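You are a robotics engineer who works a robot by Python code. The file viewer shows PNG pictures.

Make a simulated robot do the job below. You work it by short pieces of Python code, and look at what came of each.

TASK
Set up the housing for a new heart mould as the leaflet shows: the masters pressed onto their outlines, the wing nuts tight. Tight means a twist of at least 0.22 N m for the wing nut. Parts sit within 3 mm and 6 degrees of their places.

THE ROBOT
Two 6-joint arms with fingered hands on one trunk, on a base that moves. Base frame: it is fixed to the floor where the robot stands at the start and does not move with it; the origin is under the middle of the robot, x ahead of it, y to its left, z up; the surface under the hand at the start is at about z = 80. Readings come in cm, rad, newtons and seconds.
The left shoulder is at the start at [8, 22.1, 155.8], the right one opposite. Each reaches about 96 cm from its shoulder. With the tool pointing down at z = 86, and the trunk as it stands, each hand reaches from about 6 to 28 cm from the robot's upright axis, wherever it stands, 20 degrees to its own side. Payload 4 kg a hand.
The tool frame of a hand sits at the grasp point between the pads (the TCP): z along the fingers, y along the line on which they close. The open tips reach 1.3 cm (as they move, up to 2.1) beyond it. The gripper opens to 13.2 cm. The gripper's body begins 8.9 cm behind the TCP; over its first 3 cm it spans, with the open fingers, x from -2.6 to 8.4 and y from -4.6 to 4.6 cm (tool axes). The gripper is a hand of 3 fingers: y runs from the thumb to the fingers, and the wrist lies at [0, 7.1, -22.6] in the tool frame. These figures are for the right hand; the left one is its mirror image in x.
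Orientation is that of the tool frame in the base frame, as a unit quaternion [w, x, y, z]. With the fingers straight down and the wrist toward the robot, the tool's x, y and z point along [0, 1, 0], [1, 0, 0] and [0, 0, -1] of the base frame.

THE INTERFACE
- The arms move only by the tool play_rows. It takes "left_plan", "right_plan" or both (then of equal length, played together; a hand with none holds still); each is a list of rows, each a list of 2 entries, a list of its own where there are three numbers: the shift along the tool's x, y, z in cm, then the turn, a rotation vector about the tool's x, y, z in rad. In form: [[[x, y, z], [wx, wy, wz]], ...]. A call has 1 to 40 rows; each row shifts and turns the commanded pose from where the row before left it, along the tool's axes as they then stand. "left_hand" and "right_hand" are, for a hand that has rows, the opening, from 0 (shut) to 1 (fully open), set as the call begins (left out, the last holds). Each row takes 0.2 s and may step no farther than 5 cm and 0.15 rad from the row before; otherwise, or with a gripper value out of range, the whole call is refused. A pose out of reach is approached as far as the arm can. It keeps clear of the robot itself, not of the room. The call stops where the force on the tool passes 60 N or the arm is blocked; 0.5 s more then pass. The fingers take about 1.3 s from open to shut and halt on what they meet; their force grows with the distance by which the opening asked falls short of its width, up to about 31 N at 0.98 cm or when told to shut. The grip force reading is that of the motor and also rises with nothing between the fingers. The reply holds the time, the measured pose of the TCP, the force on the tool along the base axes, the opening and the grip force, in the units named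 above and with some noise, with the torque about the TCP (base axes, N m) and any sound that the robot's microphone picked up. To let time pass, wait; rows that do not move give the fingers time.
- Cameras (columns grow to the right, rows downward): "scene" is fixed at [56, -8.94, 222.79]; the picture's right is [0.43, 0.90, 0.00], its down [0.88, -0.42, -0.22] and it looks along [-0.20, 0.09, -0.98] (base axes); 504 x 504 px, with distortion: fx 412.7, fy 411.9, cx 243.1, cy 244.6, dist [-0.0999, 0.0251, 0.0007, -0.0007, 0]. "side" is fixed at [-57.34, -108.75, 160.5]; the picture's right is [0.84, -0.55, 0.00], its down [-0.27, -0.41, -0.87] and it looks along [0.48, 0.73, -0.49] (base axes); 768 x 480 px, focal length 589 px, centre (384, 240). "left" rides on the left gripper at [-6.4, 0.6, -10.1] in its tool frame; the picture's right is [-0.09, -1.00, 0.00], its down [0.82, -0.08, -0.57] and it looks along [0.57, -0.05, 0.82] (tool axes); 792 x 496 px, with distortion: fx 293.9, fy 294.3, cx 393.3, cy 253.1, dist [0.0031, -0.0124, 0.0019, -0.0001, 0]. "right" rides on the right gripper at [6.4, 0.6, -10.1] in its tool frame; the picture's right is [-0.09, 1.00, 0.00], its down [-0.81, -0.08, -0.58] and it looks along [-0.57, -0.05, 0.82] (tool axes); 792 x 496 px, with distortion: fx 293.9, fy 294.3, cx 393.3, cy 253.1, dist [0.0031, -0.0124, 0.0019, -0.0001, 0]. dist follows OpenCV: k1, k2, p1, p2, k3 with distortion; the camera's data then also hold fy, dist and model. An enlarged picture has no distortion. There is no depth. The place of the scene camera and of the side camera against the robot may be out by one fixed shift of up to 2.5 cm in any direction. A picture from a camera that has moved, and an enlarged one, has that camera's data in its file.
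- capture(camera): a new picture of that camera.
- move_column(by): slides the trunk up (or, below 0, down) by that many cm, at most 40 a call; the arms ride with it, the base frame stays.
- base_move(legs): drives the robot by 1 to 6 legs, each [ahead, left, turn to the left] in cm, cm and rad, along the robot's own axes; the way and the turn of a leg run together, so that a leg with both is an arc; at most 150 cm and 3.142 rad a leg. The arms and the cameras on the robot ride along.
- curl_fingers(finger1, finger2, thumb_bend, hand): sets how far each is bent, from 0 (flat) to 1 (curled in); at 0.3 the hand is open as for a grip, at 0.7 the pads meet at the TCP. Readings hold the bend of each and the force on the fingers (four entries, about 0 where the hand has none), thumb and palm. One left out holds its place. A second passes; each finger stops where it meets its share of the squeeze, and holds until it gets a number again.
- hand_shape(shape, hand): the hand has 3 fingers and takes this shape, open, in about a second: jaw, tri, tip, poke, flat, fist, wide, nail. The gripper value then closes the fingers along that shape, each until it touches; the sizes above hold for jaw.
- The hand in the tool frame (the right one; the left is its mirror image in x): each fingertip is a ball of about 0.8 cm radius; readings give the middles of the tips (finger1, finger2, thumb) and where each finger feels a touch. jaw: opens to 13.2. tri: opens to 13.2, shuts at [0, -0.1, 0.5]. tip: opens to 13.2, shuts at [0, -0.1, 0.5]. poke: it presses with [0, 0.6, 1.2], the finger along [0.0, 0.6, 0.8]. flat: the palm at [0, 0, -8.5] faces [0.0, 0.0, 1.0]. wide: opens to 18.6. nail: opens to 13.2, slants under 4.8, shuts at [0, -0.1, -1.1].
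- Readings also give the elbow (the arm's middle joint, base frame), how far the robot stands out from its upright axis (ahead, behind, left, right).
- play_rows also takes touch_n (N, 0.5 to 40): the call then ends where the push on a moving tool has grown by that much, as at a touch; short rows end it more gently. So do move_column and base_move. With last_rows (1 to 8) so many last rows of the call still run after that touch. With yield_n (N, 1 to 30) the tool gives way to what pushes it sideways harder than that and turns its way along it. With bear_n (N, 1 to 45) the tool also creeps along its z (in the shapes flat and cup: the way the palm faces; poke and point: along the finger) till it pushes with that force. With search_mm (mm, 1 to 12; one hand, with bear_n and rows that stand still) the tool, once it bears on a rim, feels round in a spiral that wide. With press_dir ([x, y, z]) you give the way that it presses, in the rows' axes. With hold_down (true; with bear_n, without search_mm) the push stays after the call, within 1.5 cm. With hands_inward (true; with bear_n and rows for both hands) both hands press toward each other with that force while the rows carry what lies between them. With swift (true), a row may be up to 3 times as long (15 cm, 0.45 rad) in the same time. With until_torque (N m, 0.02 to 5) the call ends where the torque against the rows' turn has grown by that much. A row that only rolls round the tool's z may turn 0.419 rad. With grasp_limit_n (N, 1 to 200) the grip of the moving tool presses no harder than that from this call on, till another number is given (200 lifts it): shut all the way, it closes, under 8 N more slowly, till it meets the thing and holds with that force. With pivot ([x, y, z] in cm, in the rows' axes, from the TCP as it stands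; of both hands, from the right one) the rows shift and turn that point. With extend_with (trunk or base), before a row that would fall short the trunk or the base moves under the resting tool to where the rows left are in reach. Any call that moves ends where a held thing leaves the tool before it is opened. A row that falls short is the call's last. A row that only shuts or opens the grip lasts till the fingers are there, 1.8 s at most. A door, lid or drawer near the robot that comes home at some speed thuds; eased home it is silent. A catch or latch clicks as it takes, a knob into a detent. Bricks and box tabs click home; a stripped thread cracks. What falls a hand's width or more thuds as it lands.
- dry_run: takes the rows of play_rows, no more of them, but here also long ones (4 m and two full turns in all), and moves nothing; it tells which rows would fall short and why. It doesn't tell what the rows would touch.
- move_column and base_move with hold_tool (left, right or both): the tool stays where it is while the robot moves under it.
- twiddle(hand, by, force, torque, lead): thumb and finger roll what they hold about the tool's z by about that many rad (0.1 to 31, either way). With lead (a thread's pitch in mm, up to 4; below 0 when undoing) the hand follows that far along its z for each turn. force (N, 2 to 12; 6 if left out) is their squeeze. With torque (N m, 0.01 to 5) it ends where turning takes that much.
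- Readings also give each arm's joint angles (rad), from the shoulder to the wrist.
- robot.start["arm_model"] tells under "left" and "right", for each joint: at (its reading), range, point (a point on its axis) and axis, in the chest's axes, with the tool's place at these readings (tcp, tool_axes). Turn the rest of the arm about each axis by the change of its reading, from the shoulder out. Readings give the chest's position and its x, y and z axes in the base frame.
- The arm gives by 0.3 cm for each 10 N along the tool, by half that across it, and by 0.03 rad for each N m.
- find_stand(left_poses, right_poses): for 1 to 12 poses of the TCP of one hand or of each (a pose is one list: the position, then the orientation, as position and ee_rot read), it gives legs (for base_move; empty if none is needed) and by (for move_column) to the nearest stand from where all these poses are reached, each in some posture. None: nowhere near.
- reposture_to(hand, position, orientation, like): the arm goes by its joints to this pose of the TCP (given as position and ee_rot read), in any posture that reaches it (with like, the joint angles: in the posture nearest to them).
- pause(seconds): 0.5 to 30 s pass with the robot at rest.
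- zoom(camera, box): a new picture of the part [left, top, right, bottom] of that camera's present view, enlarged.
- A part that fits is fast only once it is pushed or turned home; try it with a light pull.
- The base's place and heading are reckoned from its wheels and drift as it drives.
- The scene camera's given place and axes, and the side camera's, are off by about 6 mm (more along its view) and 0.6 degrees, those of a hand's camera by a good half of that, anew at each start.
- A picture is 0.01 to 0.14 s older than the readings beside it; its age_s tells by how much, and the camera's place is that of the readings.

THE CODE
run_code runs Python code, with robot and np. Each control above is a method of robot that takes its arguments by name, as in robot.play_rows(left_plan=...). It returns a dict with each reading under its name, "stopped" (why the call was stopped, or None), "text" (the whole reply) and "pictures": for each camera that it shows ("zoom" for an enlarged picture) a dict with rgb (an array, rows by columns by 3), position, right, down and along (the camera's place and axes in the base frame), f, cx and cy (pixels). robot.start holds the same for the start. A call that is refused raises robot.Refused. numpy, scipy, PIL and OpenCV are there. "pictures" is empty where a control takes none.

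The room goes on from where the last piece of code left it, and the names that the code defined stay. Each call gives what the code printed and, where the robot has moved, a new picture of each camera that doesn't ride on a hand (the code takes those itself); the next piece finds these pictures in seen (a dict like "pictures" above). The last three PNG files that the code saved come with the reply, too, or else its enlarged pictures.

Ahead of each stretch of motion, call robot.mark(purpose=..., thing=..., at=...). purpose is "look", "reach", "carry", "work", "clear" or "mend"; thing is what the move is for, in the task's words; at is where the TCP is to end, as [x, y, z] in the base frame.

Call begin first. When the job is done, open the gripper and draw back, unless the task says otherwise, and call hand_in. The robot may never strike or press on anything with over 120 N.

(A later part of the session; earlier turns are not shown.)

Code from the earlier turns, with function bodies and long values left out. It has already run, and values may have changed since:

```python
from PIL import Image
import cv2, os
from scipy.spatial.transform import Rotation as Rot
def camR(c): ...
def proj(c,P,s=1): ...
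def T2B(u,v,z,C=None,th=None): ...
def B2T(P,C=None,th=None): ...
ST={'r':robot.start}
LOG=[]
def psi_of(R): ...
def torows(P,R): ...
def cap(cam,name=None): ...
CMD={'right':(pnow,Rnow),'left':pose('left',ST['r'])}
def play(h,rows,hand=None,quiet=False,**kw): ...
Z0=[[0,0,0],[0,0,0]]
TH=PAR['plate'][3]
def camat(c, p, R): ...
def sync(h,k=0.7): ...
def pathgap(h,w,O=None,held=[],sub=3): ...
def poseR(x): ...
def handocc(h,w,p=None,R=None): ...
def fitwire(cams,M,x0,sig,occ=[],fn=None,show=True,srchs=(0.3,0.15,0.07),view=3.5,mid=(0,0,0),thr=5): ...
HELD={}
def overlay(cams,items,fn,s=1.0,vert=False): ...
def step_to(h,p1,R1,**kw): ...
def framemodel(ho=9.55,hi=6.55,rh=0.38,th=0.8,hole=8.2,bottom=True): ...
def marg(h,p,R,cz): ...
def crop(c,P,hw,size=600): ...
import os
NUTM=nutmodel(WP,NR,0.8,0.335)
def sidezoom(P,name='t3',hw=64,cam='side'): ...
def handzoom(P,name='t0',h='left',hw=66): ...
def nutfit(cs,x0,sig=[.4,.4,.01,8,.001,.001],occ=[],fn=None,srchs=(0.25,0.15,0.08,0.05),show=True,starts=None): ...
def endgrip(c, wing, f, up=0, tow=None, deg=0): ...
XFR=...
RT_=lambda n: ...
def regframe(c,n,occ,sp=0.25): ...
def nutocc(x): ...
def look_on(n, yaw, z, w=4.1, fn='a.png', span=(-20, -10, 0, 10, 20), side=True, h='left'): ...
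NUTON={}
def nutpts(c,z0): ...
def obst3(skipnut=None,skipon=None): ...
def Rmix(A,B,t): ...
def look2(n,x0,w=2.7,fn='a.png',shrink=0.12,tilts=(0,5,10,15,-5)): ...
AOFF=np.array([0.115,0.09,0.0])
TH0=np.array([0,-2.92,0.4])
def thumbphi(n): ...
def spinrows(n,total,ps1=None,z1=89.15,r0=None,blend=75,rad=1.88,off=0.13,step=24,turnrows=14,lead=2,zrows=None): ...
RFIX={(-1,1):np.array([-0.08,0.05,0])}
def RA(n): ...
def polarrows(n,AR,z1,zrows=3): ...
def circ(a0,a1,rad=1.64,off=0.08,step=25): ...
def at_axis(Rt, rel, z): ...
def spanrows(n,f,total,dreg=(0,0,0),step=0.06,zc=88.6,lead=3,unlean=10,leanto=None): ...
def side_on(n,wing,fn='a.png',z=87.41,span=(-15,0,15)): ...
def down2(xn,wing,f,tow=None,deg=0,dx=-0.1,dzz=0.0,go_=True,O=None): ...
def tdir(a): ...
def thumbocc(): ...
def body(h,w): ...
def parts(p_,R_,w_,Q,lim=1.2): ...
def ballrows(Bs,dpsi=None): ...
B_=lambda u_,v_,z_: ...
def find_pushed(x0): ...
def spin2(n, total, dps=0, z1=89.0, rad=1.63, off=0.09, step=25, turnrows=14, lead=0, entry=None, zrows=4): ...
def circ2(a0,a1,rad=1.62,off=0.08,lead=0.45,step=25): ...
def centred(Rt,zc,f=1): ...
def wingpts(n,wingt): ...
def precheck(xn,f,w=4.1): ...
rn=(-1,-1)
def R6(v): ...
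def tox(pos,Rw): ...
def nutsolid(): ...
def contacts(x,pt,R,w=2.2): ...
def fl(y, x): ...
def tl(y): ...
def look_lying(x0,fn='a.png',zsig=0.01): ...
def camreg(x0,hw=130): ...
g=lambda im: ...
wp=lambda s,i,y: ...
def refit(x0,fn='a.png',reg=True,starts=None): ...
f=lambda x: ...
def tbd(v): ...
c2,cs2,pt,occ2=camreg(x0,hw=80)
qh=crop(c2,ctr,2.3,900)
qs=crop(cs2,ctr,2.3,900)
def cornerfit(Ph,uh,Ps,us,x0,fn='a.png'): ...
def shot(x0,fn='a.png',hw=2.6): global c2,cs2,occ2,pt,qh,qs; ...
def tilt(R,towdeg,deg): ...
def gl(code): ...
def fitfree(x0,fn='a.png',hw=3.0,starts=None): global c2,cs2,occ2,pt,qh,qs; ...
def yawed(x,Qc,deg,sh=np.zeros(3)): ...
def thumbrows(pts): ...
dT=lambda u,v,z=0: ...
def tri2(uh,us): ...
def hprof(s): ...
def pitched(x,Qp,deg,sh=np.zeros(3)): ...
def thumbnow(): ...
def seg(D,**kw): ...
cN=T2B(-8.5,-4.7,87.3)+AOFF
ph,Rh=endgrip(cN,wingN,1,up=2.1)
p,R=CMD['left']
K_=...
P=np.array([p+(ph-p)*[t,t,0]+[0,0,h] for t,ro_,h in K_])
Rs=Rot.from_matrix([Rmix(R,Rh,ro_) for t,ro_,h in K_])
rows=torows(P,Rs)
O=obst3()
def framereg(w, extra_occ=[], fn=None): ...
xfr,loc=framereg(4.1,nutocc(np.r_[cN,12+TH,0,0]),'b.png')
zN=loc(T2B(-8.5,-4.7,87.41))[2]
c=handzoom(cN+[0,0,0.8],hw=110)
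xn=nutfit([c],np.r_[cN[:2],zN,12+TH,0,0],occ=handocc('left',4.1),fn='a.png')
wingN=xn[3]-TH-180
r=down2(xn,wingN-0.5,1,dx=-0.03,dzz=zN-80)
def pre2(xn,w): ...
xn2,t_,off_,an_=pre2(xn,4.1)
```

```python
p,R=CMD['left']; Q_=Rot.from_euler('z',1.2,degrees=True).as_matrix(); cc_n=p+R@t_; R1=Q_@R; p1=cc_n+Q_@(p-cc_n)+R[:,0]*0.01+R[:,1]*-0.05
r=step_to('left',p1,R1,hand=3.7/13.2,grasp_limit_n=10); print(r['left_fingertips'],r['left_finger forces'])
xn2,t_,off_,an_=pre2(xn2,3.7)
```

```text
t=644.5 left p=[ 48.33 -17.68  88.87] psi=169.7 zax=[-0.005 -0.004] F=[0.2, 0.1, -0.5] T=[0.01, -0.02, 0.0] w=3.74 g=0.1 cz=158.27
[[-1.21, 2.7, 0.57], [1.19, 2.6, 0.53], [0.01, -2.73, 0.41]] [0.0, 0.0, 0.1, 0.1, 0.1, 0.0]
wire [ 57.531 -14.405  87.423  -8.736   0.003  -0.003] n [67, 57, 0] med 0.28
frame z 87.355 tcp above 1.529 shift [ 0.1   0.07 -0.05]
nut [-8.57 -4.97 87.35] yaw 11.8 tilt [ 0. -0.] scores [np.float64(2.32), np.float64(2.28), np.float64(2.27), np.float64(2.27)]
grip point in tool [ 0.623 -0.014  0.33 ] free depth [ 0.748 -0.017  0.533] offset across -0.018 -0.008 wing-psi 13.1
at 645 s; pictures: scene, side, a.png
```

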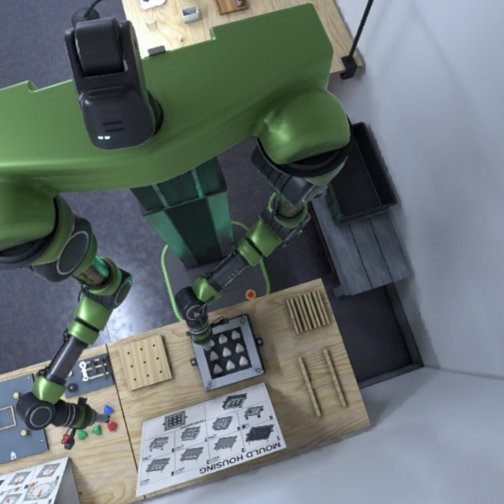

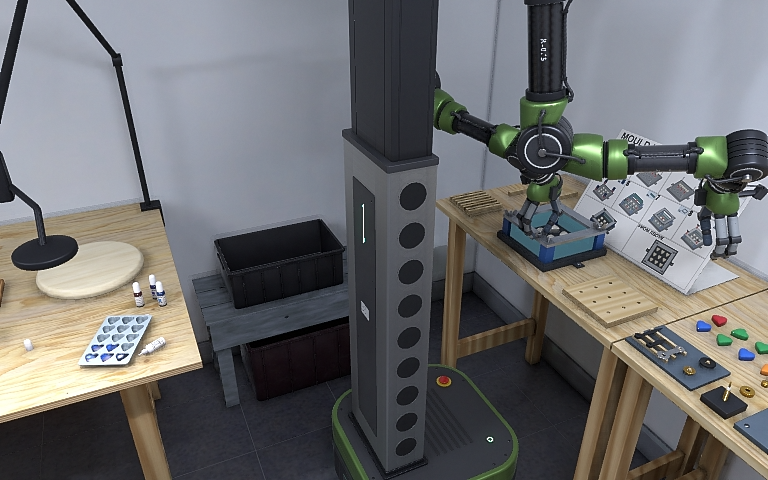

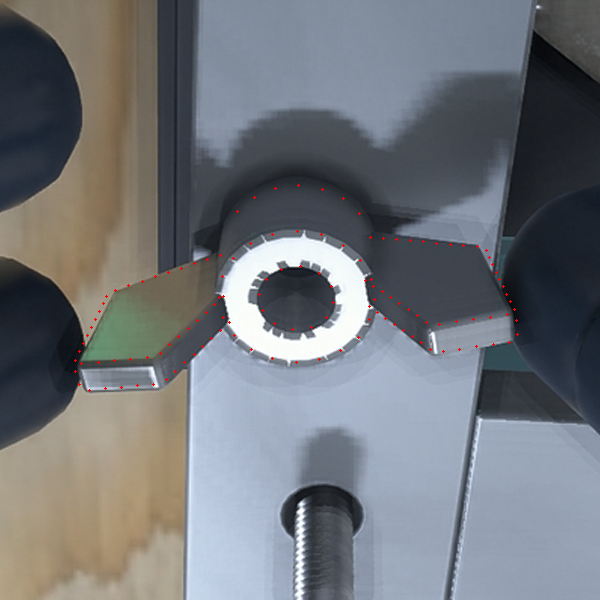

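```python
r=play('left',[Z0]*3,hand=2.2/13.2,grasp_limit_n=10); print(r['left_fingertips'],r['left_finger forces'],r.get('left_touch'))
p,R=CMD['left']; c=handzoom(xn2[:3]+[0,0,0.8],hw=110); occ=handocc('left',3.2); wd=np.array([np.cos(np.radians(xn2[3])),np.sin(np.radians(xn2[3])),0])
xh_=nutfit([c],xn2,sig=[.3,.3,.03,8,.15,.15],occ=occ,fn='a.png'); print('t',(R.T@(xh_[:3]-p)).round(3),'axis in tool',(R.T@poseR(xh_)[:,2]).round(3),'wing-psi',round((xh_[3]-psi_of(R)+90)%180-90,1))
cs_=sidezoom(xn2[:3]+[0,0,0.8],name='t3',hw=16); Image.fromarray(g(cs_['rgb'])).save('b.png')
```

```text
t=646.0 left p=[ 48.32 -17.68  88.86] psi=169.7 zax=[-0.005 -0.004] F=[0.4, 0.2, -0.4] T=[0.0, -0.02, 0.0] w=2.65 g=10.0 cz=158.27
[[-1.19, 1.24, 0.31], [1.17, 2.37, 0.54], [0.0, -1.94, 0.4]] [0.0, 6.8, 0.0, 0.0, 6.8, 0.0] [None, [0.94, 1.98, 0.39], [0.09, -1.28, 0.27]]
nut [-8.85 -4.94 87.35] yaw 16.1 tilt [ 4.1 -3.7] scores [np.float64(2.31), np.float64(1.63), np.float64(1.56), np.float64(1.55)]
t [0.598 0.266 1.531] axis in tool [ 0.081  0.05  -0.995] wing-psi 17.4
at 646 s; pictures: scene, side, a.png, b.png
```

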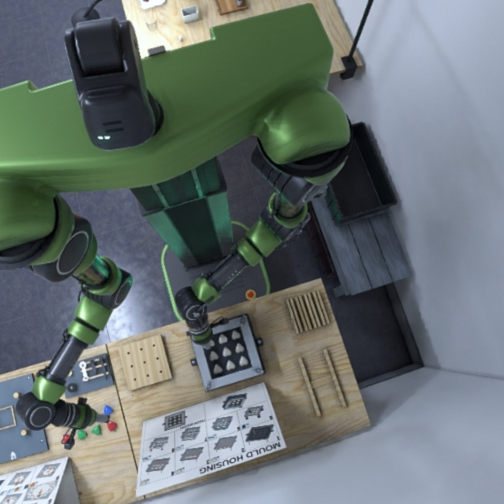

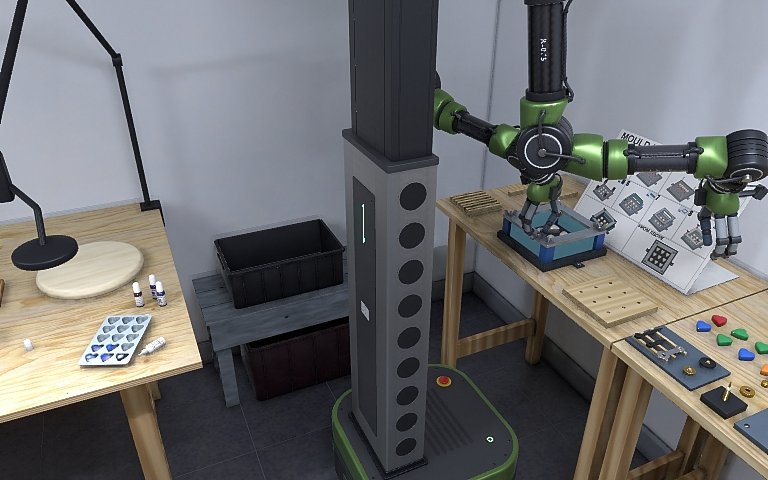

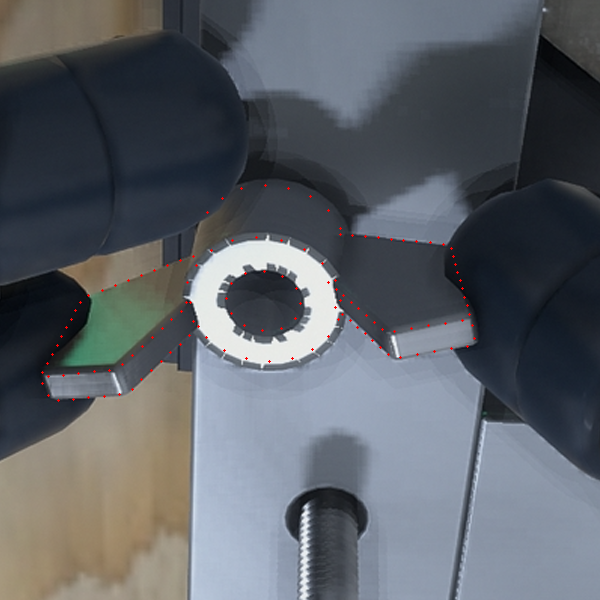

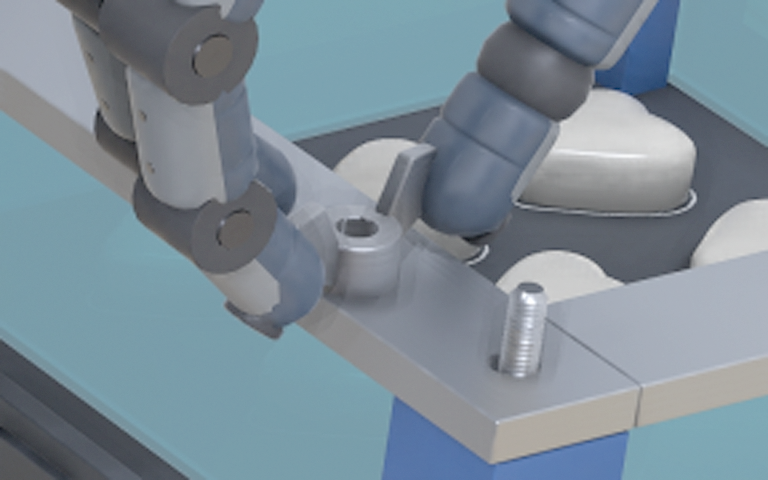

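```python
xfr,loc=framereg(3.2,nutocc(xh_)); rodc=loc(RT_(rn)); print(rodc,RA(rn))
tH=np.array([0.62,0.27,1.53]); MH=R.T@poseR(np.r_[xh_[:4],0,0]); HELD['left']=(tH,MH)
p,R=CMD['left']; pT=rodc+[0,0,0.32]-R@tH; d=pT-p; print('move',tbd(d).round(2))
K_=[(0,0,0),(0.1,0,0.15),(0.4,0.03,0.45),(0.75,0.12,0.78),(1,0.32,0.98),(1,0.58,1.05),(1,0.82,1.04),(1,0.96,1.01),(1,1,1)]
dd=tbd(d); P=np.array([p+dT(dd[0]*a,dd[1]*b,dd[2]*c_) for a,b,c_ in K_]); rows=torows(P,Rot.from_matrix([R]*len(P)))
print(robot.dry_run(left_plan=rows)['text'][:40])
robot.mark(purpose='carry',thing='last wing nut',at=(pT-[0,0,1.4]).round(1).tolist())
r=play('left',rows); print(r['left_fingertips'],r['left_finger forces'])
xa0=np.r_[RT_(rn)+[0,0,0.32],xh_[3],0,0]
xa1,dd1,dreg=look2(rn,xa0,w=3.0)
```

```text
wire [ 57.558 -14.414  87.457  -8.866   0.003  -0.003] n [61, 59, 0] med 0.27
[ 48.198 -21.33   88.923] [ 48.191 -21.313  88.96 ]
move [ 0.77 -3.14  1.89]
every row is in reach
left fingertips at
t=648.1 left p=[ 48.65 -20.93  90.72] psi=169.7 zax=[-0.003 -0.003] F=[0.5, 0.1, -0.7] T=[0.02, 0.0, -0.01] w=2.61 g=9.8 cz=158.27
[[-1.18, 1.16, 0.39], [1.17, 2.37, 0.54], [0.0, -1.94, 0.4]] [0.0, 7.1, 0.0, 0.0, 7.1, 0.1]
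reg [ 0.09 -0.1   0.02]
nut [-8.06 -8.12 89.37] yaw 16.4 tilt [ 3.5 -3.6] scores [np.float64(1.92), np.float64(1.92), np.float64(1.9), np.float64(1.9)]
nut minus rod tip: base [0.141 0.057 0.415] tool [-0.081 -0.129 -0.415] axis in tool [ 0.071  0.052 -0.996]
at 648 s; pictures: scene, side, a.png
```

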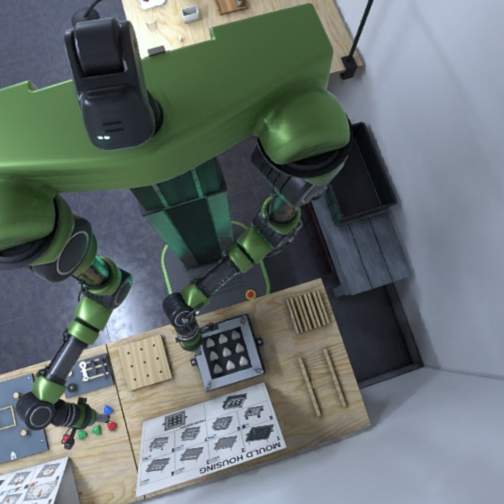

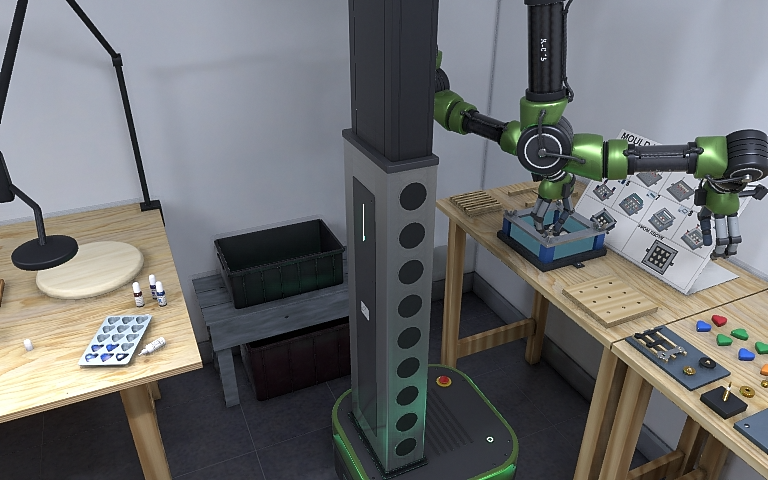

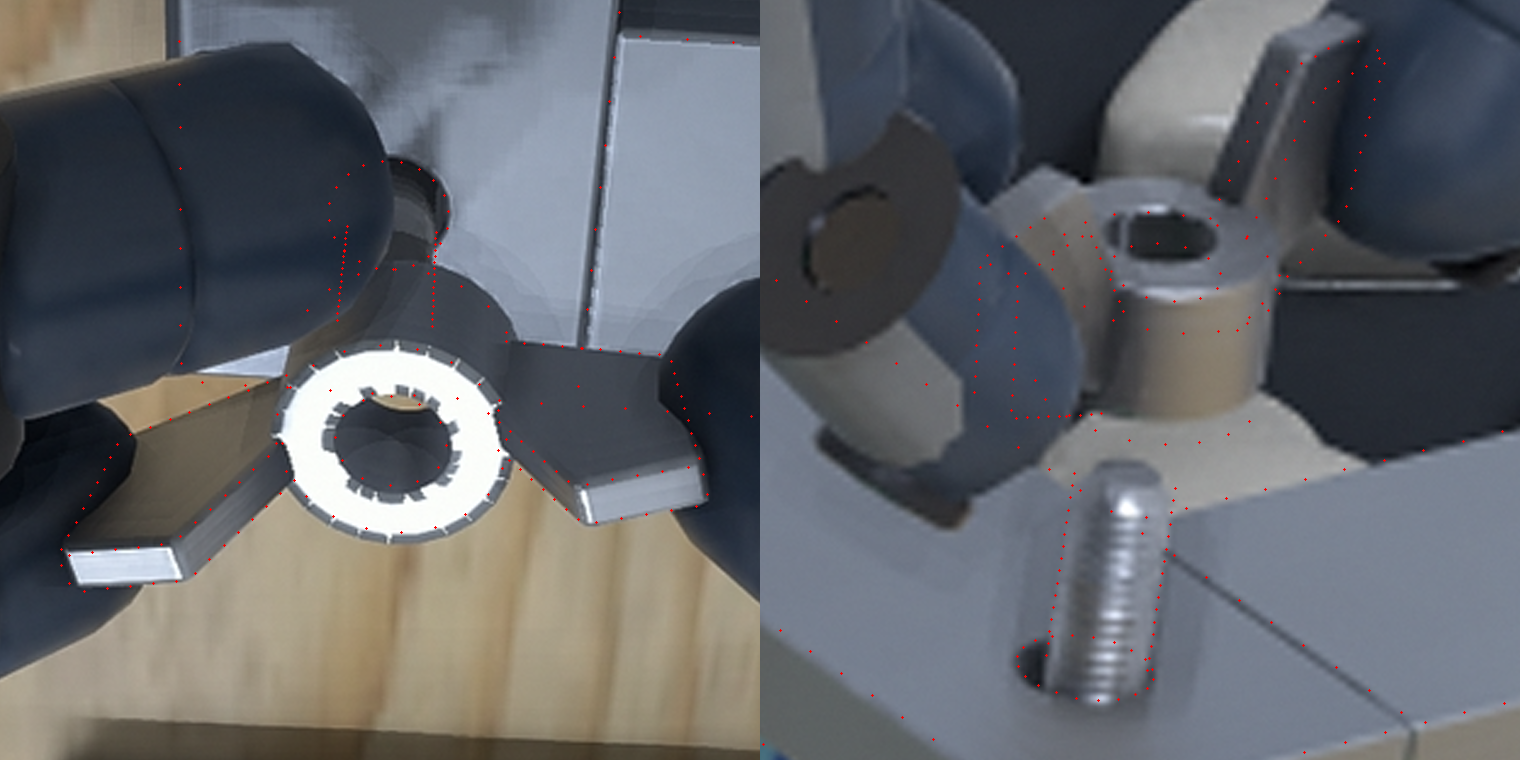

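```python
def look3(x0,w=3.0,fn='a.png'):
    global qh,qs,c2,cs2
    p,R=CMD['left']; xfr,loc=framereg(w,nutocc(x0)); Qr=poseR(XFR)@poseR(xfr).T
    c=handzoom(RT_(rn)+[0,0,0.3],hw=100); Rc=Qr@camR(c); c2=dict(c,position=XFR[:3]+Qr@(np.array(c['position'])-xfr[:3]),right=Rc[:,0],down=Rc[:,1],along=Rc[:,2]); d=c2['position']-c['position']
    occ=[(a+d,b+d,r_-0.1) for a,b,r_ in handocc('left',w)]
    cs=sidezoom(RT_(rn)+[0,0,0.3],hw=16); cs2,M2=regframe(cs,rn,occ+nutocc(x0),0.1); print('side reg',(cs2['position']-cs['position']).round(2))
    vd=x0[:3]-c2['position']; vd/=np.linalg.norm(vd)
    x=nutfit([c2,cs2],x0,sig=[.2,.2,.3,5,.1,.1],occ=occ,starts=[np.r_[vd*k,0,0,0] for k in (-0.3,-0.2,-0.1,0,0.1,0.2)],srchs=(0.12,0.08,0.05))
    dd=x[:3]-RT_(rn); print('nut minus rod tip (table)',tbd(dd).round(3),'axis',tbd(poseR(x)[:,2]).round(3),'t',(R.T@(x[:3]-d-p)).round(3))
    qh=crop(c2,RT_(rn)+[0,0,0.3],2.2,900); qs=crop(cs2,RT_(rn)+[0,0,0.3],2.2,900); ims=[]
    for q in (qh,qs):
        overlay([dict(q,rgb=g(q['rgb']))],[(NUTM,x),(M2,XFR)],'tmp_.png'); im=np.array(Image.open('tmp_.png'))
        for Pq,col in ((RT_(rn),(0,255,0)),(x[:3],(0,0,255)),(RT_(rn)-[0,0,1.55],(0,255,0))): cv2.drawMarker(im,tuple(proj(q,Pq)[0].round().astype(int).tolist()),col,cv2.MARKER_CROSS,14,1)
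        ims.append(im)
    os.remove('tmp_.png'); Image.fromarray(np.hstack(ims)).save(fn); return x,dd
xa2,dd2=look3(xa1)
```

```text
wire [ 57.447 -14.352  87.444  -8.781   0.002  -0.001] n [54, 58, 0] med 0.45
side reg [ 0.13 -0.79 -0.73]
nut [-8.06 -8.03 89.57] yaw 16.1 tilt [ 2.7 -3.7] scores [np.float64(2.13), np.float64(2.12), np.float64(2.11), np.float64(1.94)]
nut minus rod tip (table) [0.13  0.168 0.614] axis [-0.056 -0.057  0.997] t [0.467 0.306 1.189]
at 648 s; pictures: a.png
```

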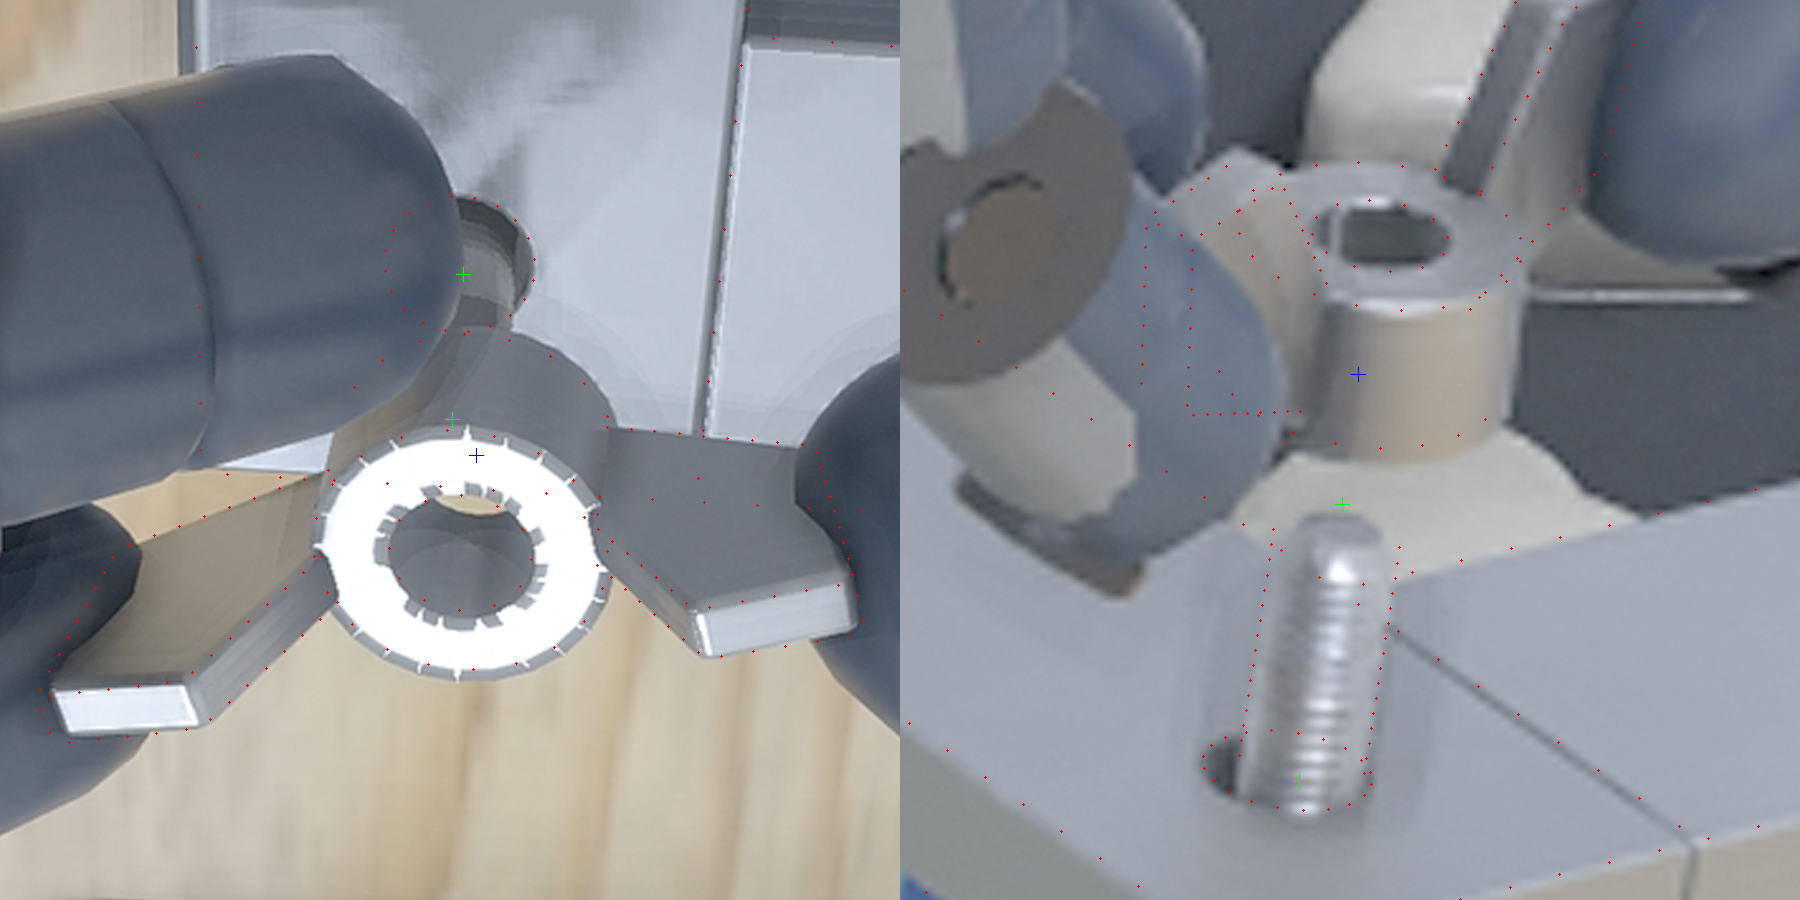

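```python
p,R=CMD['left']; p646=p-(P[-1]-P[0])
occ646=handocc('left',3.0,p646,R)
xf1=nutfit([c],xh_,sig=[.4,.4,.5,8,.1,.1],occ=occ646,show=False); print('t646 free',(R.T@(xf1[:3]-p646)).round(3),(R.T@poseR(xf1)[:,2]).round(3))
cn=handzoom(p+R@tH+[0,0,0.8],hw=110); x0=xf1.copy(); x0[:3]+=p-p646
xf2=nutfit([cn],x0,sig=[.4,.4,.5,8,.1,.1],occ=handocc('left',3.0),show=False); print('now free',(R.T@(xf2[:3]-p)).round(3),(R.T@poseR(xf2)[:,2]).round(3))
# side picture at the grip
cs646,M2=regframe(cs_,rn,occ646+nutocc(xh_),0.1); print((cs646['position']-cs_['position']).round(2))
c646=dict(c,position=np.array(c['position'])-[0.12,0.07,-0.04])
vd=xh_[:3]-c['position']; vd/=np.linalg.norm(vd); x0=xh_.copy(); x0[:3]-=[0.12,0.07,-0.04]
x646=nutfit([c646,cs646],x0,sig=[.2,.2,.3,5,.1,.1],occ=[(a,b,r_-0.1) for a,b,r_ in occ646],starts=[np.r_[vd*k,0,0,0] for k in (-0.4,-0.3,-0.2,-0.1,0,0.1)],srchs=(0.12,0.08,0.05))
q=crop(cs646,x646[:3]+[0,0,0.5]+dT(0.2,-1.2),3.2,1000); overlay([dict(q,rgb=g(q['rgb']))],[(NUTM,x646),(M2,XFR)],'a.png')
```

```text
t646 free [0.594 0.267 1.527] [ 0.083  0.05  -0.995]
now free [0.649 0.28  1.616] [ 0.088  0.028 -0.996]
[-0.23 -0.52 -0.93]
nut [-8.94 -4.89 87.65] yaw 15.7 tilt [ 2.8 -3.7] scores [np.float64(2.12), np.float64(2.11), np.float64(2.09), np.float64(1.82)]
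at 648 s; pictures: a.png
```

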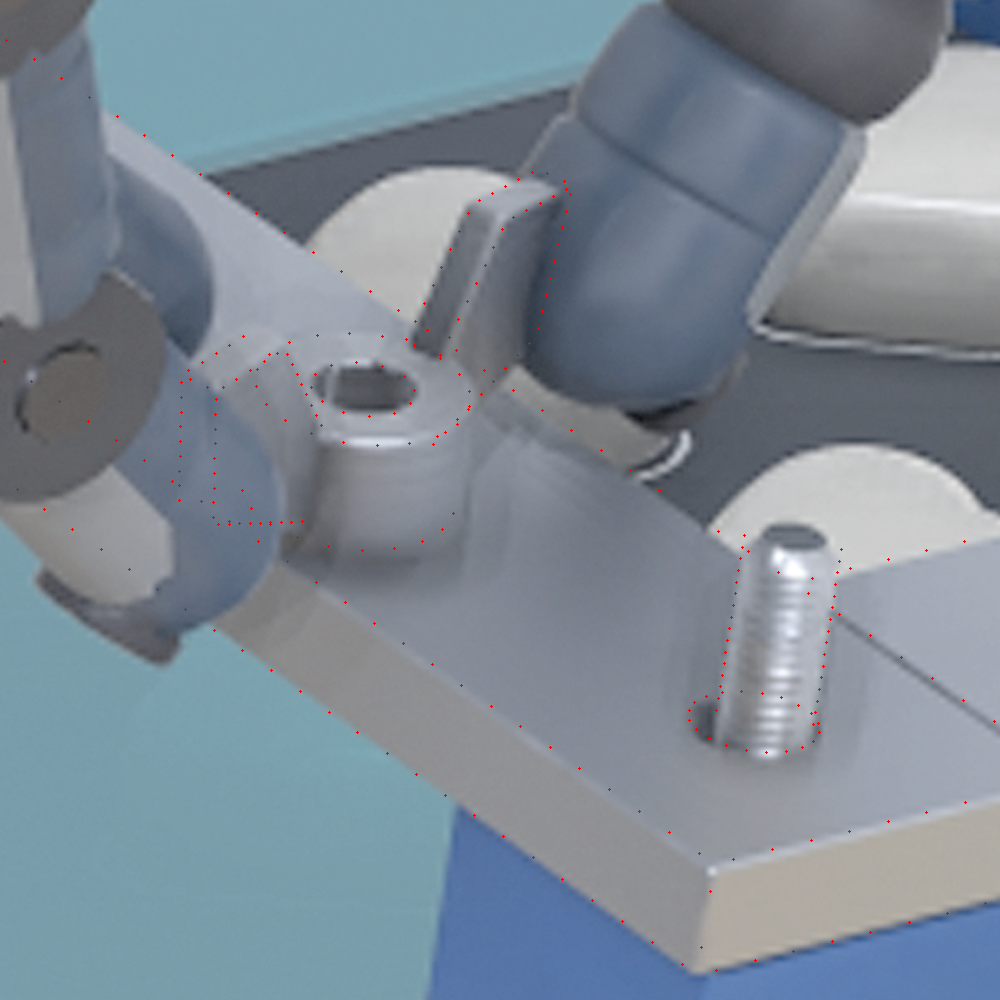

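```python
def nudge(xn_,d,fix=0.0,n=2,**kw):
    p,R=CMD['left']; piv=p+R@np.array([0.5,0.29,1.27]); ax_=np.cross(poseR(xn_)[:,2],[0,0,1.])*fix; Ps=[];Rs_=[]
    for t in np.linspace(0,1,n+1):
        Q_=Rot.from_rotvec(ax_*t).as_matrix(); s=min(1,t*1.5); Ps.append(piv+Q_@(p-piv)+d*[s,s,t]); Rs_.append(Q_@R)
    r=play('left',torows(np.array(Ps),Rot.from_matrix(Rs_)),**kw); print(r['left_finger forces'],r['left_fingertips'])
    x=xn_.copy(); x[:3]+=d; x[4:]*=(1-fix); return x
x0=nudge(xa2,dT(-0.13,-0.13,-0.45),fix=0.7,n=3,touch_n=1.5)
xa3,dd3=look3(x0)
```

```text
t=649.1 left p=[ 48.55 -20.86  90.32] psi=169.7 zax=[-0.041 -0.035] F=[-0.1, 0.1, -0.1] T=[0.05, 0.02, 0.0] w=2.61 g=9.9 cz=158.27
[0.0, 7.2, 0.2, 0.0, 7.1, 0.0] [[-1.18, 1.16, 0.39], [1.17, 2.37, 0.54], [0.0, -1.94, 0.4]]
wire [ 57.438 -14.41   87.316  -8.751  -0.002   0.004] n [52, 58] med 0.45
side reg [ 0.11 -0.84 -0.8 ]
nut [-8.19 -8.14 89.1 ] yaw 16.6 tilt [ 1.1 -2.5] scores [np.float64(2.15), np.float64(2.13), np.float64(2.12), np.float64(1.94)]
nut minus rod tip (table) [0.007 0.052 0.139] axis [-0.041 -0.026  0.999] t [0.452 0.236 1.298]
at 649 s; pictures: scene, side, a.png
```

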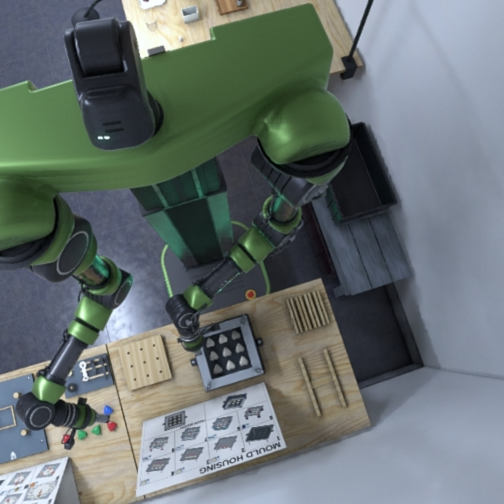

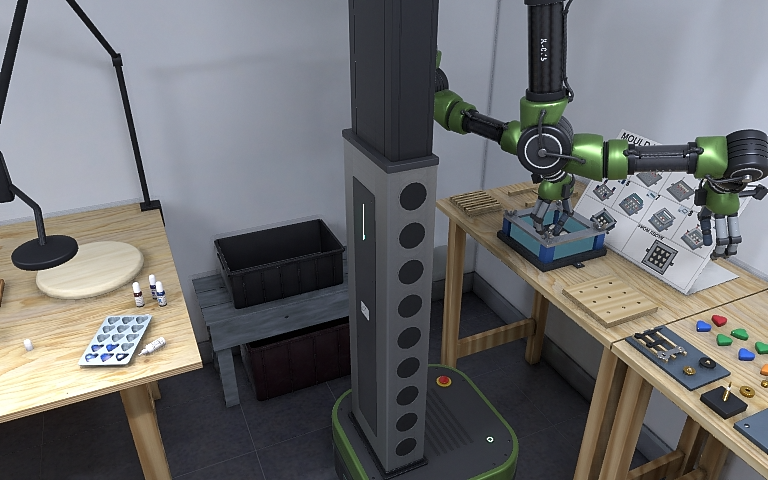

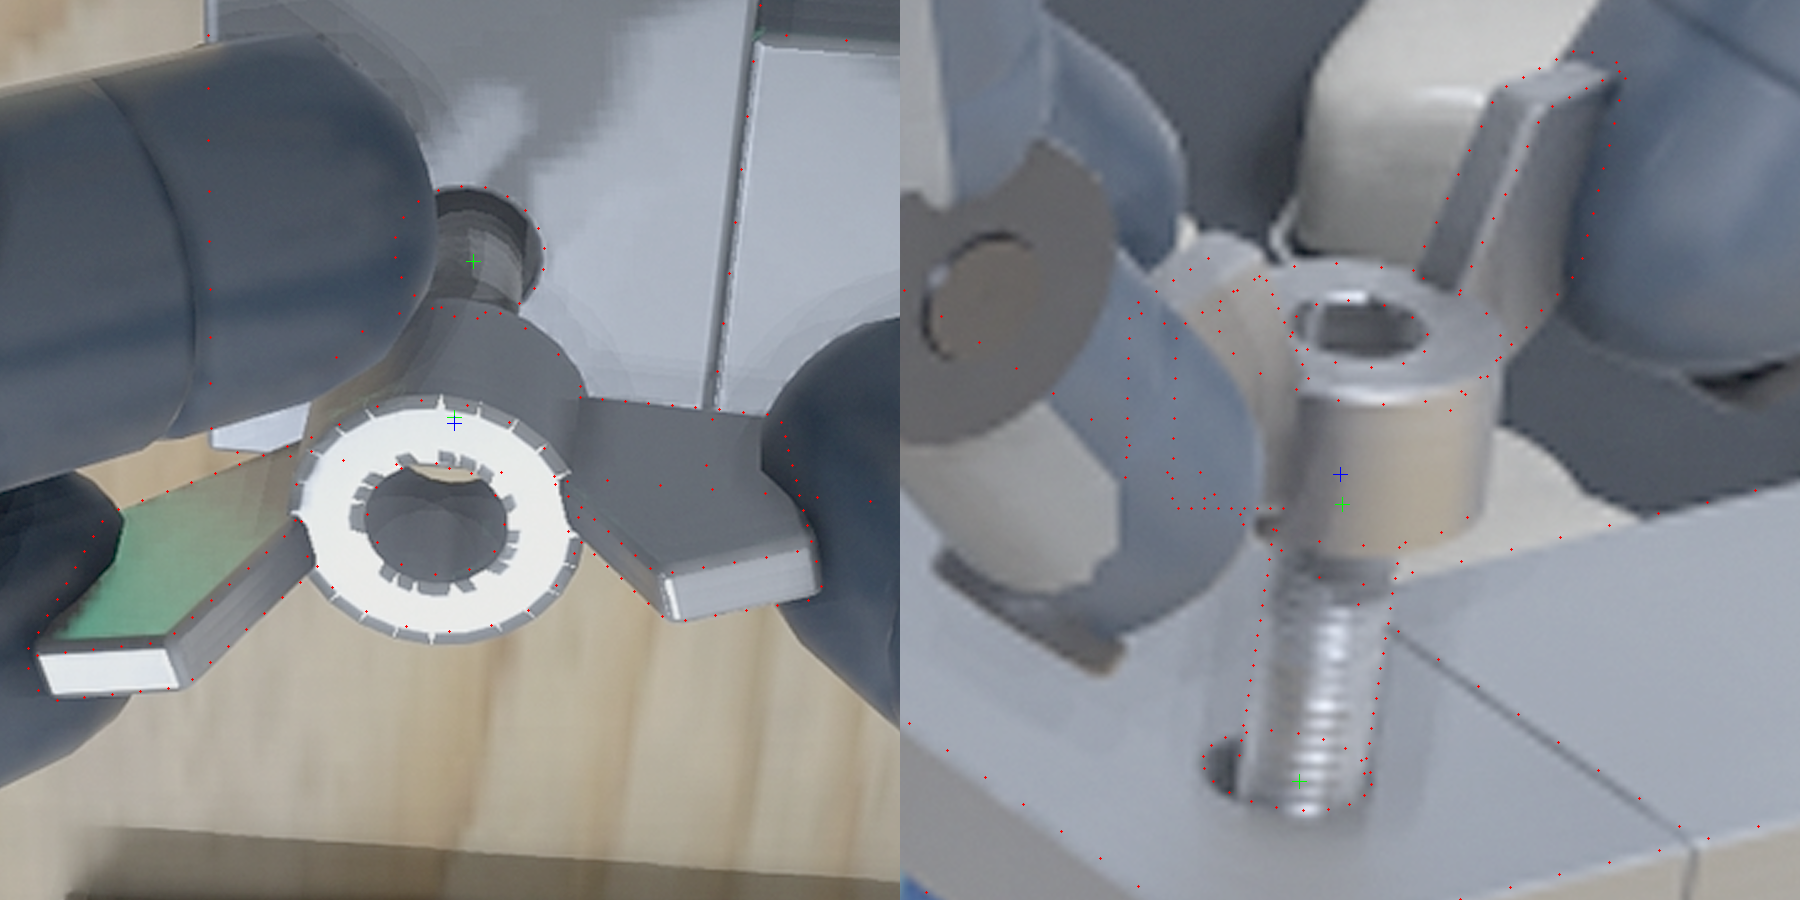

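```python
x0=nudge(xa3,dT(0,-0.035,-0.6),fix=0.0,n=6,touch_n=1.5)
xa4,dd4=look3(x0)
```

```text
t=651.0 left p=[ 48.54 -20.89  89.67] psi=169.7 zax=[-0.043 -0.036] F=[-0.8, -0.4, -0.1] T=[0.0, -0.03, -0.01] w=2.36 g=7.2 cz=158.27
[0.0, 6.6, 0.0, 0.0, 6.5, 0.0] [[-1.23, 1.27, 0.45], [1.2, 2.31, 0.54], [0.01, -2.08, 0.33]]
wire [ 57.505 -14.458  87.381  -8.713  -0.001   0.   ] n [45, 58, 62] med 0.45
side reg [ 0.07 -0.78 -0.79]
nut [-8.22 -8.17 88.44] yaw 16.1 tilt [-0.6  0.7] scores [np.float64(2.11), np.float64(2.09), np.float64(2.09), np.float64(2.0)]
nut minus rod tip (table) [-0.031  0.027 -0.522] axis [0.01  0.013 1.   ] t [0.508 0.244 1.323]
at 651 s; pictures: scene, side, a.png
```

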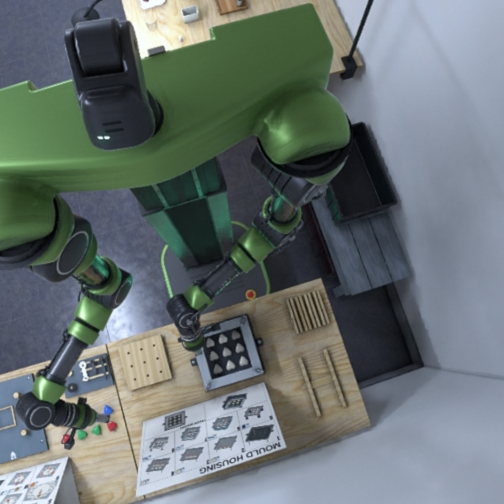

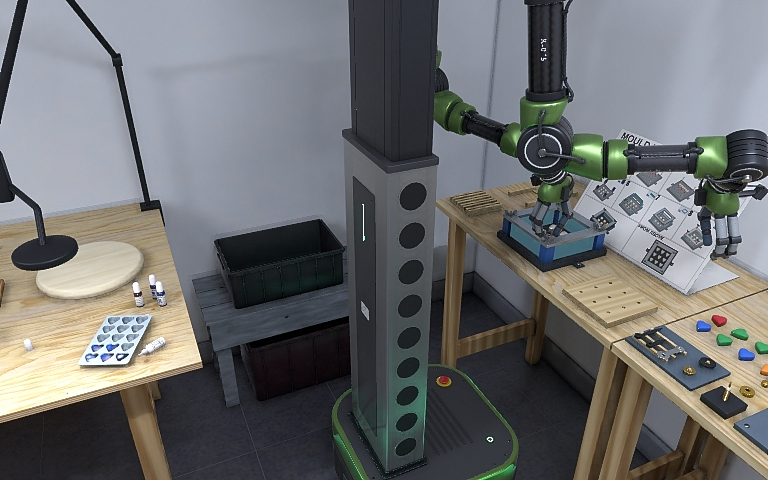

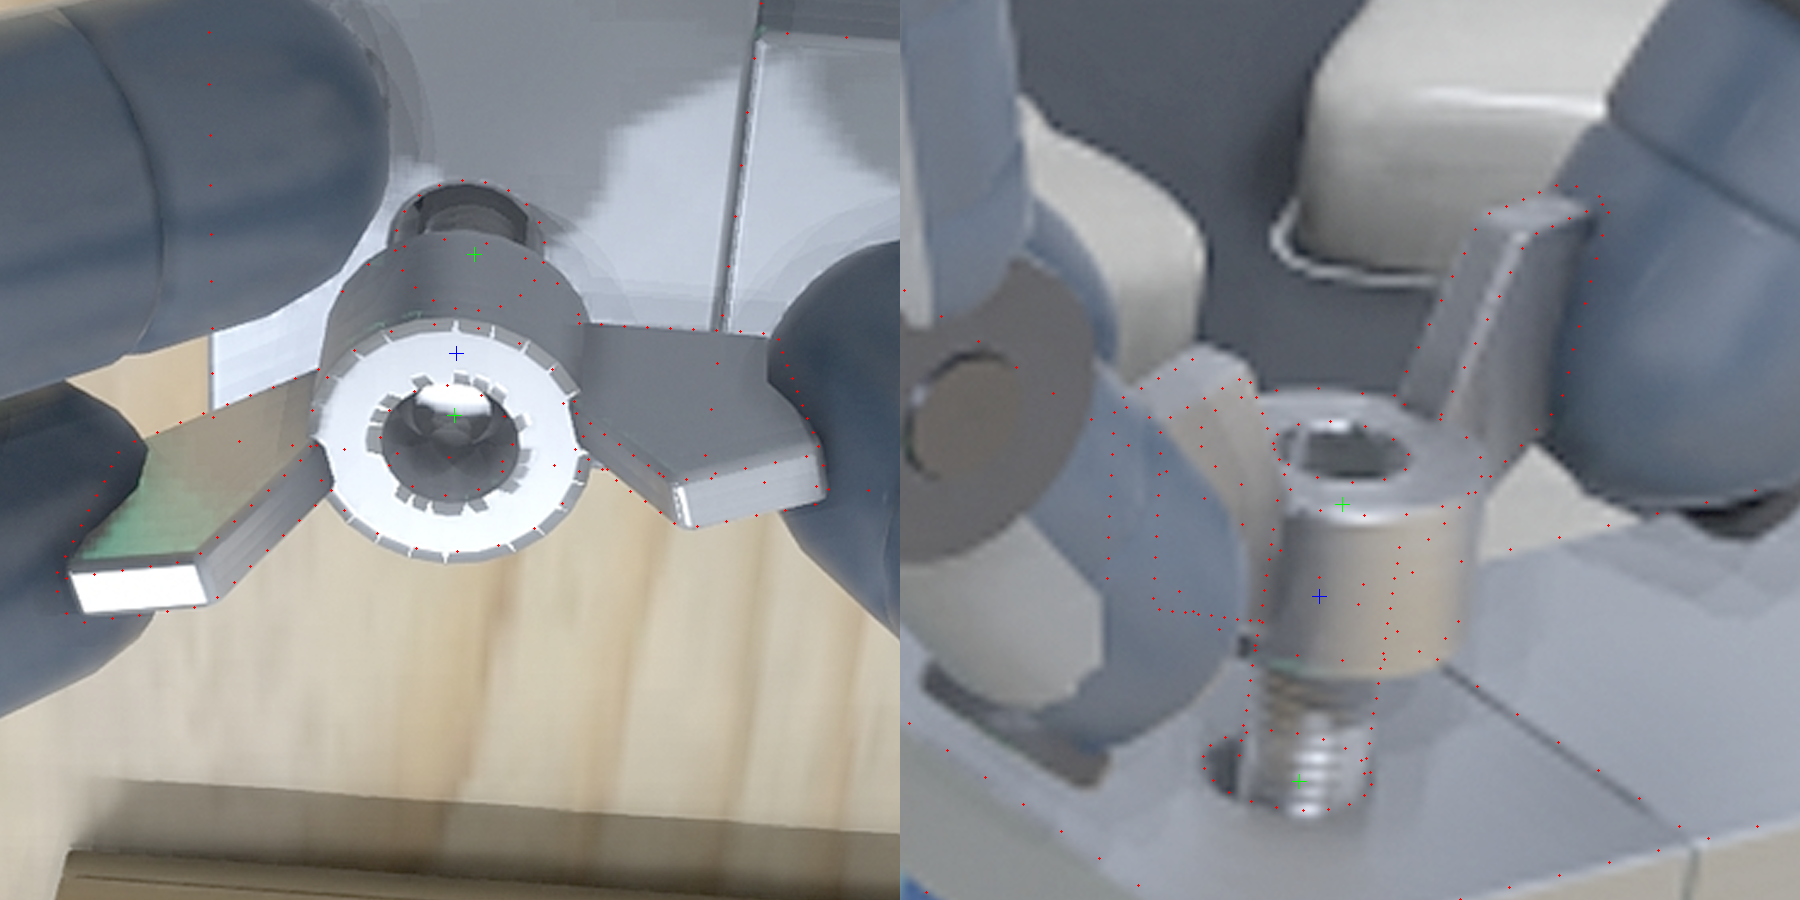

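```python
for L_ in LOG:
    if 'left_fingertips' in L_ and (395<L_['t']<480 or 530<L_['t']<576):
        Rl=Rot.from_quat(np.r_[L_['left_ee_rot'][1:],L_['left_ee_rot'][0]]).as_matrix()
        print(L_['t'],B2T(L_['left_position']).round(2),'psi',round(psi_of(Rl)-TH),'w',L_['left_width'],'F',L_['left_contact_force'],'ff',L_['left_finger forces'][1],L_['left_finger forces'][4],(L_['stopped'] or '')[:60],L_.get('sound',''))
print(TH0,RFIX)
```

```text
395.1 [ 8.24 -7.33 88.83] psi 0 w 2.42 F [0.4, 1.8, 1.3] ff 0.1 7.9  
398.5 [ 8.84 -8.11 89.09] psi -100 w 2.08 F [0.4, 0.1, -0.1] ff 0.0 0.1 stopped in row 15 (left hand): the held thing left the tool; 
411.4 [  8.96 -12.48  89.24] psi -100 w 4.03 F [2.3, 0.1, 0.2] ff 0.0 2.0  
420.0 [ 7.69 -8.96 89.17] psi -100 w 4.25 F [0.4, 1.0, -0.2] ff 0.0 0.0 stopped in row 26 (left hand): the force on the tool changed 
420.9 [ 7.72 -7.93 89.23] psi -100 w 4.12 F [-0.2, 0.2, 0.6] ff 0.1 0.0  
429.2 [ 8.34 -7.42 89.11] psi -171 w 1.5 F [0.8, 2.9, -0.4] ff 4.7 7.9  
434.8 [ 8.66 -7.62 89.08] psi 145 w 1.59 F [0.9, 1.0, -1.1] ff 7.3 8.4 stopped in row 18 (left hand): the torque grew by the amount 
439.8 [-7.26 17.3  83.9 ] psi -139 w 4.2 F [0.6, 0.3, 0.4] ff 0.0 0.1  
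441.5 [-7.52 17.05 81.71] psi -139 w 4.2 F [-0.2, 0.4, -0.8] ff 0.0 0.1  
442.9 [-7.51 17.05 81.7 ] psi -139 w 2.71 F [-0.5, -0.8, -0.2] ff 6.6 6.7  
445.5 [-8.42  8.66 90.74] psi -105 w 2.66 F [1.0, -0.1, 0.0] ff 7.2 7.0  
447.7 [-8.64  8.68 89.3 ] psi -105 w 2.66 F [0.5, 0.5, -0.7] ff 7.2 7.2  
450.1 [-8.15  8.89 89.12] psi -158 w 1.84 F [-1.1, -0.1, 0.2] ff 1.5 0.5  
458.4 [-6.76  4.55 89.26] psi -103 w 3.87 F [3.3, -2.1, -0.6] ff 0.0 3.2 stopped in row 21 (left hand): the force on the tool changed 
459.6 [-7.01  3.92 89.44] psi -104 w 4.04 F [2.3, -4.2, -1.2] ff 0.0 3.6 stopped in row 2 (left hand): the force on the tool changed  
467.4 [-9.85  7.   89.07] psi -103 w 4.34 F [-2.2, 0.5, 0.8] ff 0.1 2.0  
478.7 [-8.06  3.96 89.17] psi -104 w 3.62 F [0.6, -0.9, -0.1] ff 0.1 1.0 stopped in row 39 (left hand): the force on the tool changed 
532.2 [ 8.41  9.13 91.01] psi -165 w 2.7 F [1.0, 0.6, 0.4] ff 7.0 7.0  
535.0 [ 8.33  8.91 89.12] psi 187 w 2.53 F [-0.6, -0.2, 3.5] ff 7.4 7.6  
542.2 [ 8.65  5.51 89.  ] psi -123 w 4.17 F [2.7, -1.4, -1.8] ff 0.0 4.2 stopped in row 19 (left hand): the force on the tool changed 
550.3 [ 5.36  6.95 89.07] psi -123 w 4.28 F [-2.1, -1.1, 1.1] ff 0.0 2.1  
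560.5 [ 8.16  5.72 88.88] psi -122 w 4.26 F [2.4, 4.4, -1.5] ff 0.0 5.8 stopped in row 37 (left hand): the force on the tool changed 
562.5 [ 7.47  4.62 88.97] psi -122 w 4.48 F [14.7, 13.7, -2.7] ff 0.0 17.9  
563.9 [ 7.02  3.58 89.22] psi -122 w 3.73 F [-6.5, -10.0, 2.7] ff 0.0 10.9  
566.6 [ 7.87  8.47 88.88] psi -67 w 4.5 F [-0.2, -0.2, 0.6] ff 0.0 0.0  
568.0 [ 7.69  8.15 88.98] psi -68 w 4.5 F [0.2, -0.1, 0.1] ff 0.0 0.0  
573.3 [ 7.68  8.57 88.98] psi -105 w 1.51 F [-3.3, -1.1, 0.8] ff 5.9 6.6 stopped in row 17 (left hand): the torque grew by the amount 
574.5 [ 7.69  8.62 88.99] psi -112 w 1.51 F [-0.8, -1.3, 0.8] ff 12.4 12.8  
[ 0.   -2.92  0.4 ] {(-1, 1): array([-0.08,  0.05,  0.  ])}
at 651 s; pictures: none, as the robot has not moved
```

```python
p,R=CMD['left']; piv=p+R@[0.53,0.23,1.32]; print(tbd(piv-RA(rn)).round(2))
angs=[0,4,12,20.5,29,37.5,46,54.5,63,69,70]; zz=[0,0.1,0.2,0.27,0.3,0.3,0.3,0.3,0.3,0.31,0.34]
Qs=[Rot.from_euler('z',a,degrees=True).as_matrix() for a in angs]; P=np.array([piv+Q_@(p-piv)-[0,0,z] for Q_,z in zip(Qs,zz)]); Rs=Rot.from_matrix([Q_@R for Q_ in Qs]); rows=torows(P,Rs)
print([round(marg('left',a,b,158.27),2) for a,b in zip(P,Rs.as_matrix())],robot.dry_run(left_plan=rows)['text'][:60])
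robot.mark(purpose='work',thing='last wing nut onto its thread',at=(P[-1]-[0,0,0.4]).round(1).tolist())
r=play('left',rows,touch_n=4); print(r['left_finger forces'],r['left_fingertips'])
```

```text
[-0.08 -0.09 -0.56]
[0.73, 0.72, 0.71, 0.62, 0.53, 0.44, 0.36, 0.28, 0.21, 0.17, 0.16] every row is in reach
left fingertips at the last pose, as n
t=653.5 left p=[ 47.73 -20.9   89.34] psi=-120.7 zax=[ 0.007 -0.05 ] F=[1.5, -1.7, -0.1] T=[0.0, -0.04, -0.02] w=2.4 g=3.9 cz=158.42
[0.0, 4.1, 0.0, 0.0, 3.0, 0.0] [[-1.19, 1.7, 0.48], [1.17, 2.28, 0.66], [-0.03, -2.18, 0.39]]
at 654 s; pictures: scene, side
```

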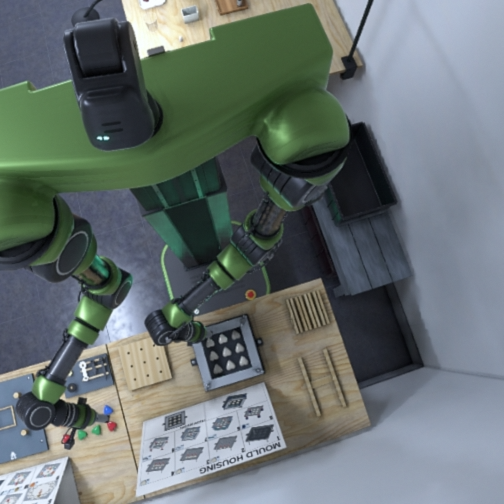

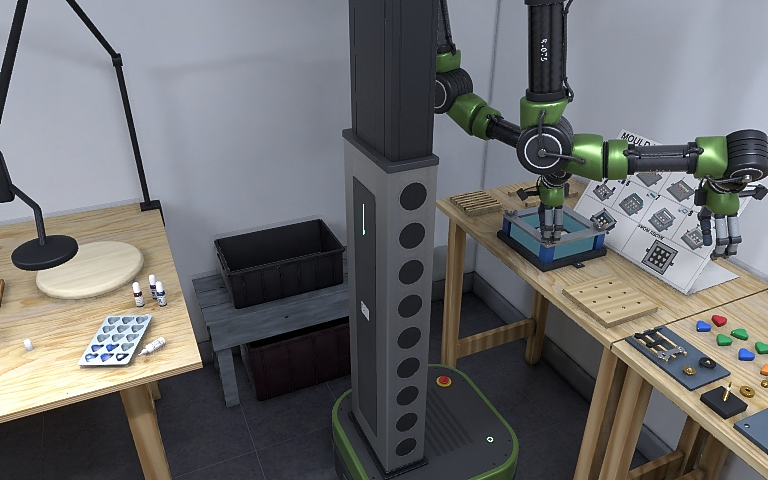

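```python
xq=look_on(rn,-111.9+16,88.1,w=2.8,span=(-16,-8,0,8))
```

```text
reg [-0.    0.04  0.09]
nut [-8.18 -8.19 88.12] yaw -104.2 tilt [-0.  0.] scores [np.float64(1.53), np.float64(1.45), np.float64(1.36), np.float64(1.26)]
above frame 0.706 wing (table) 75.8
at 654 s; pictures: a.png
```

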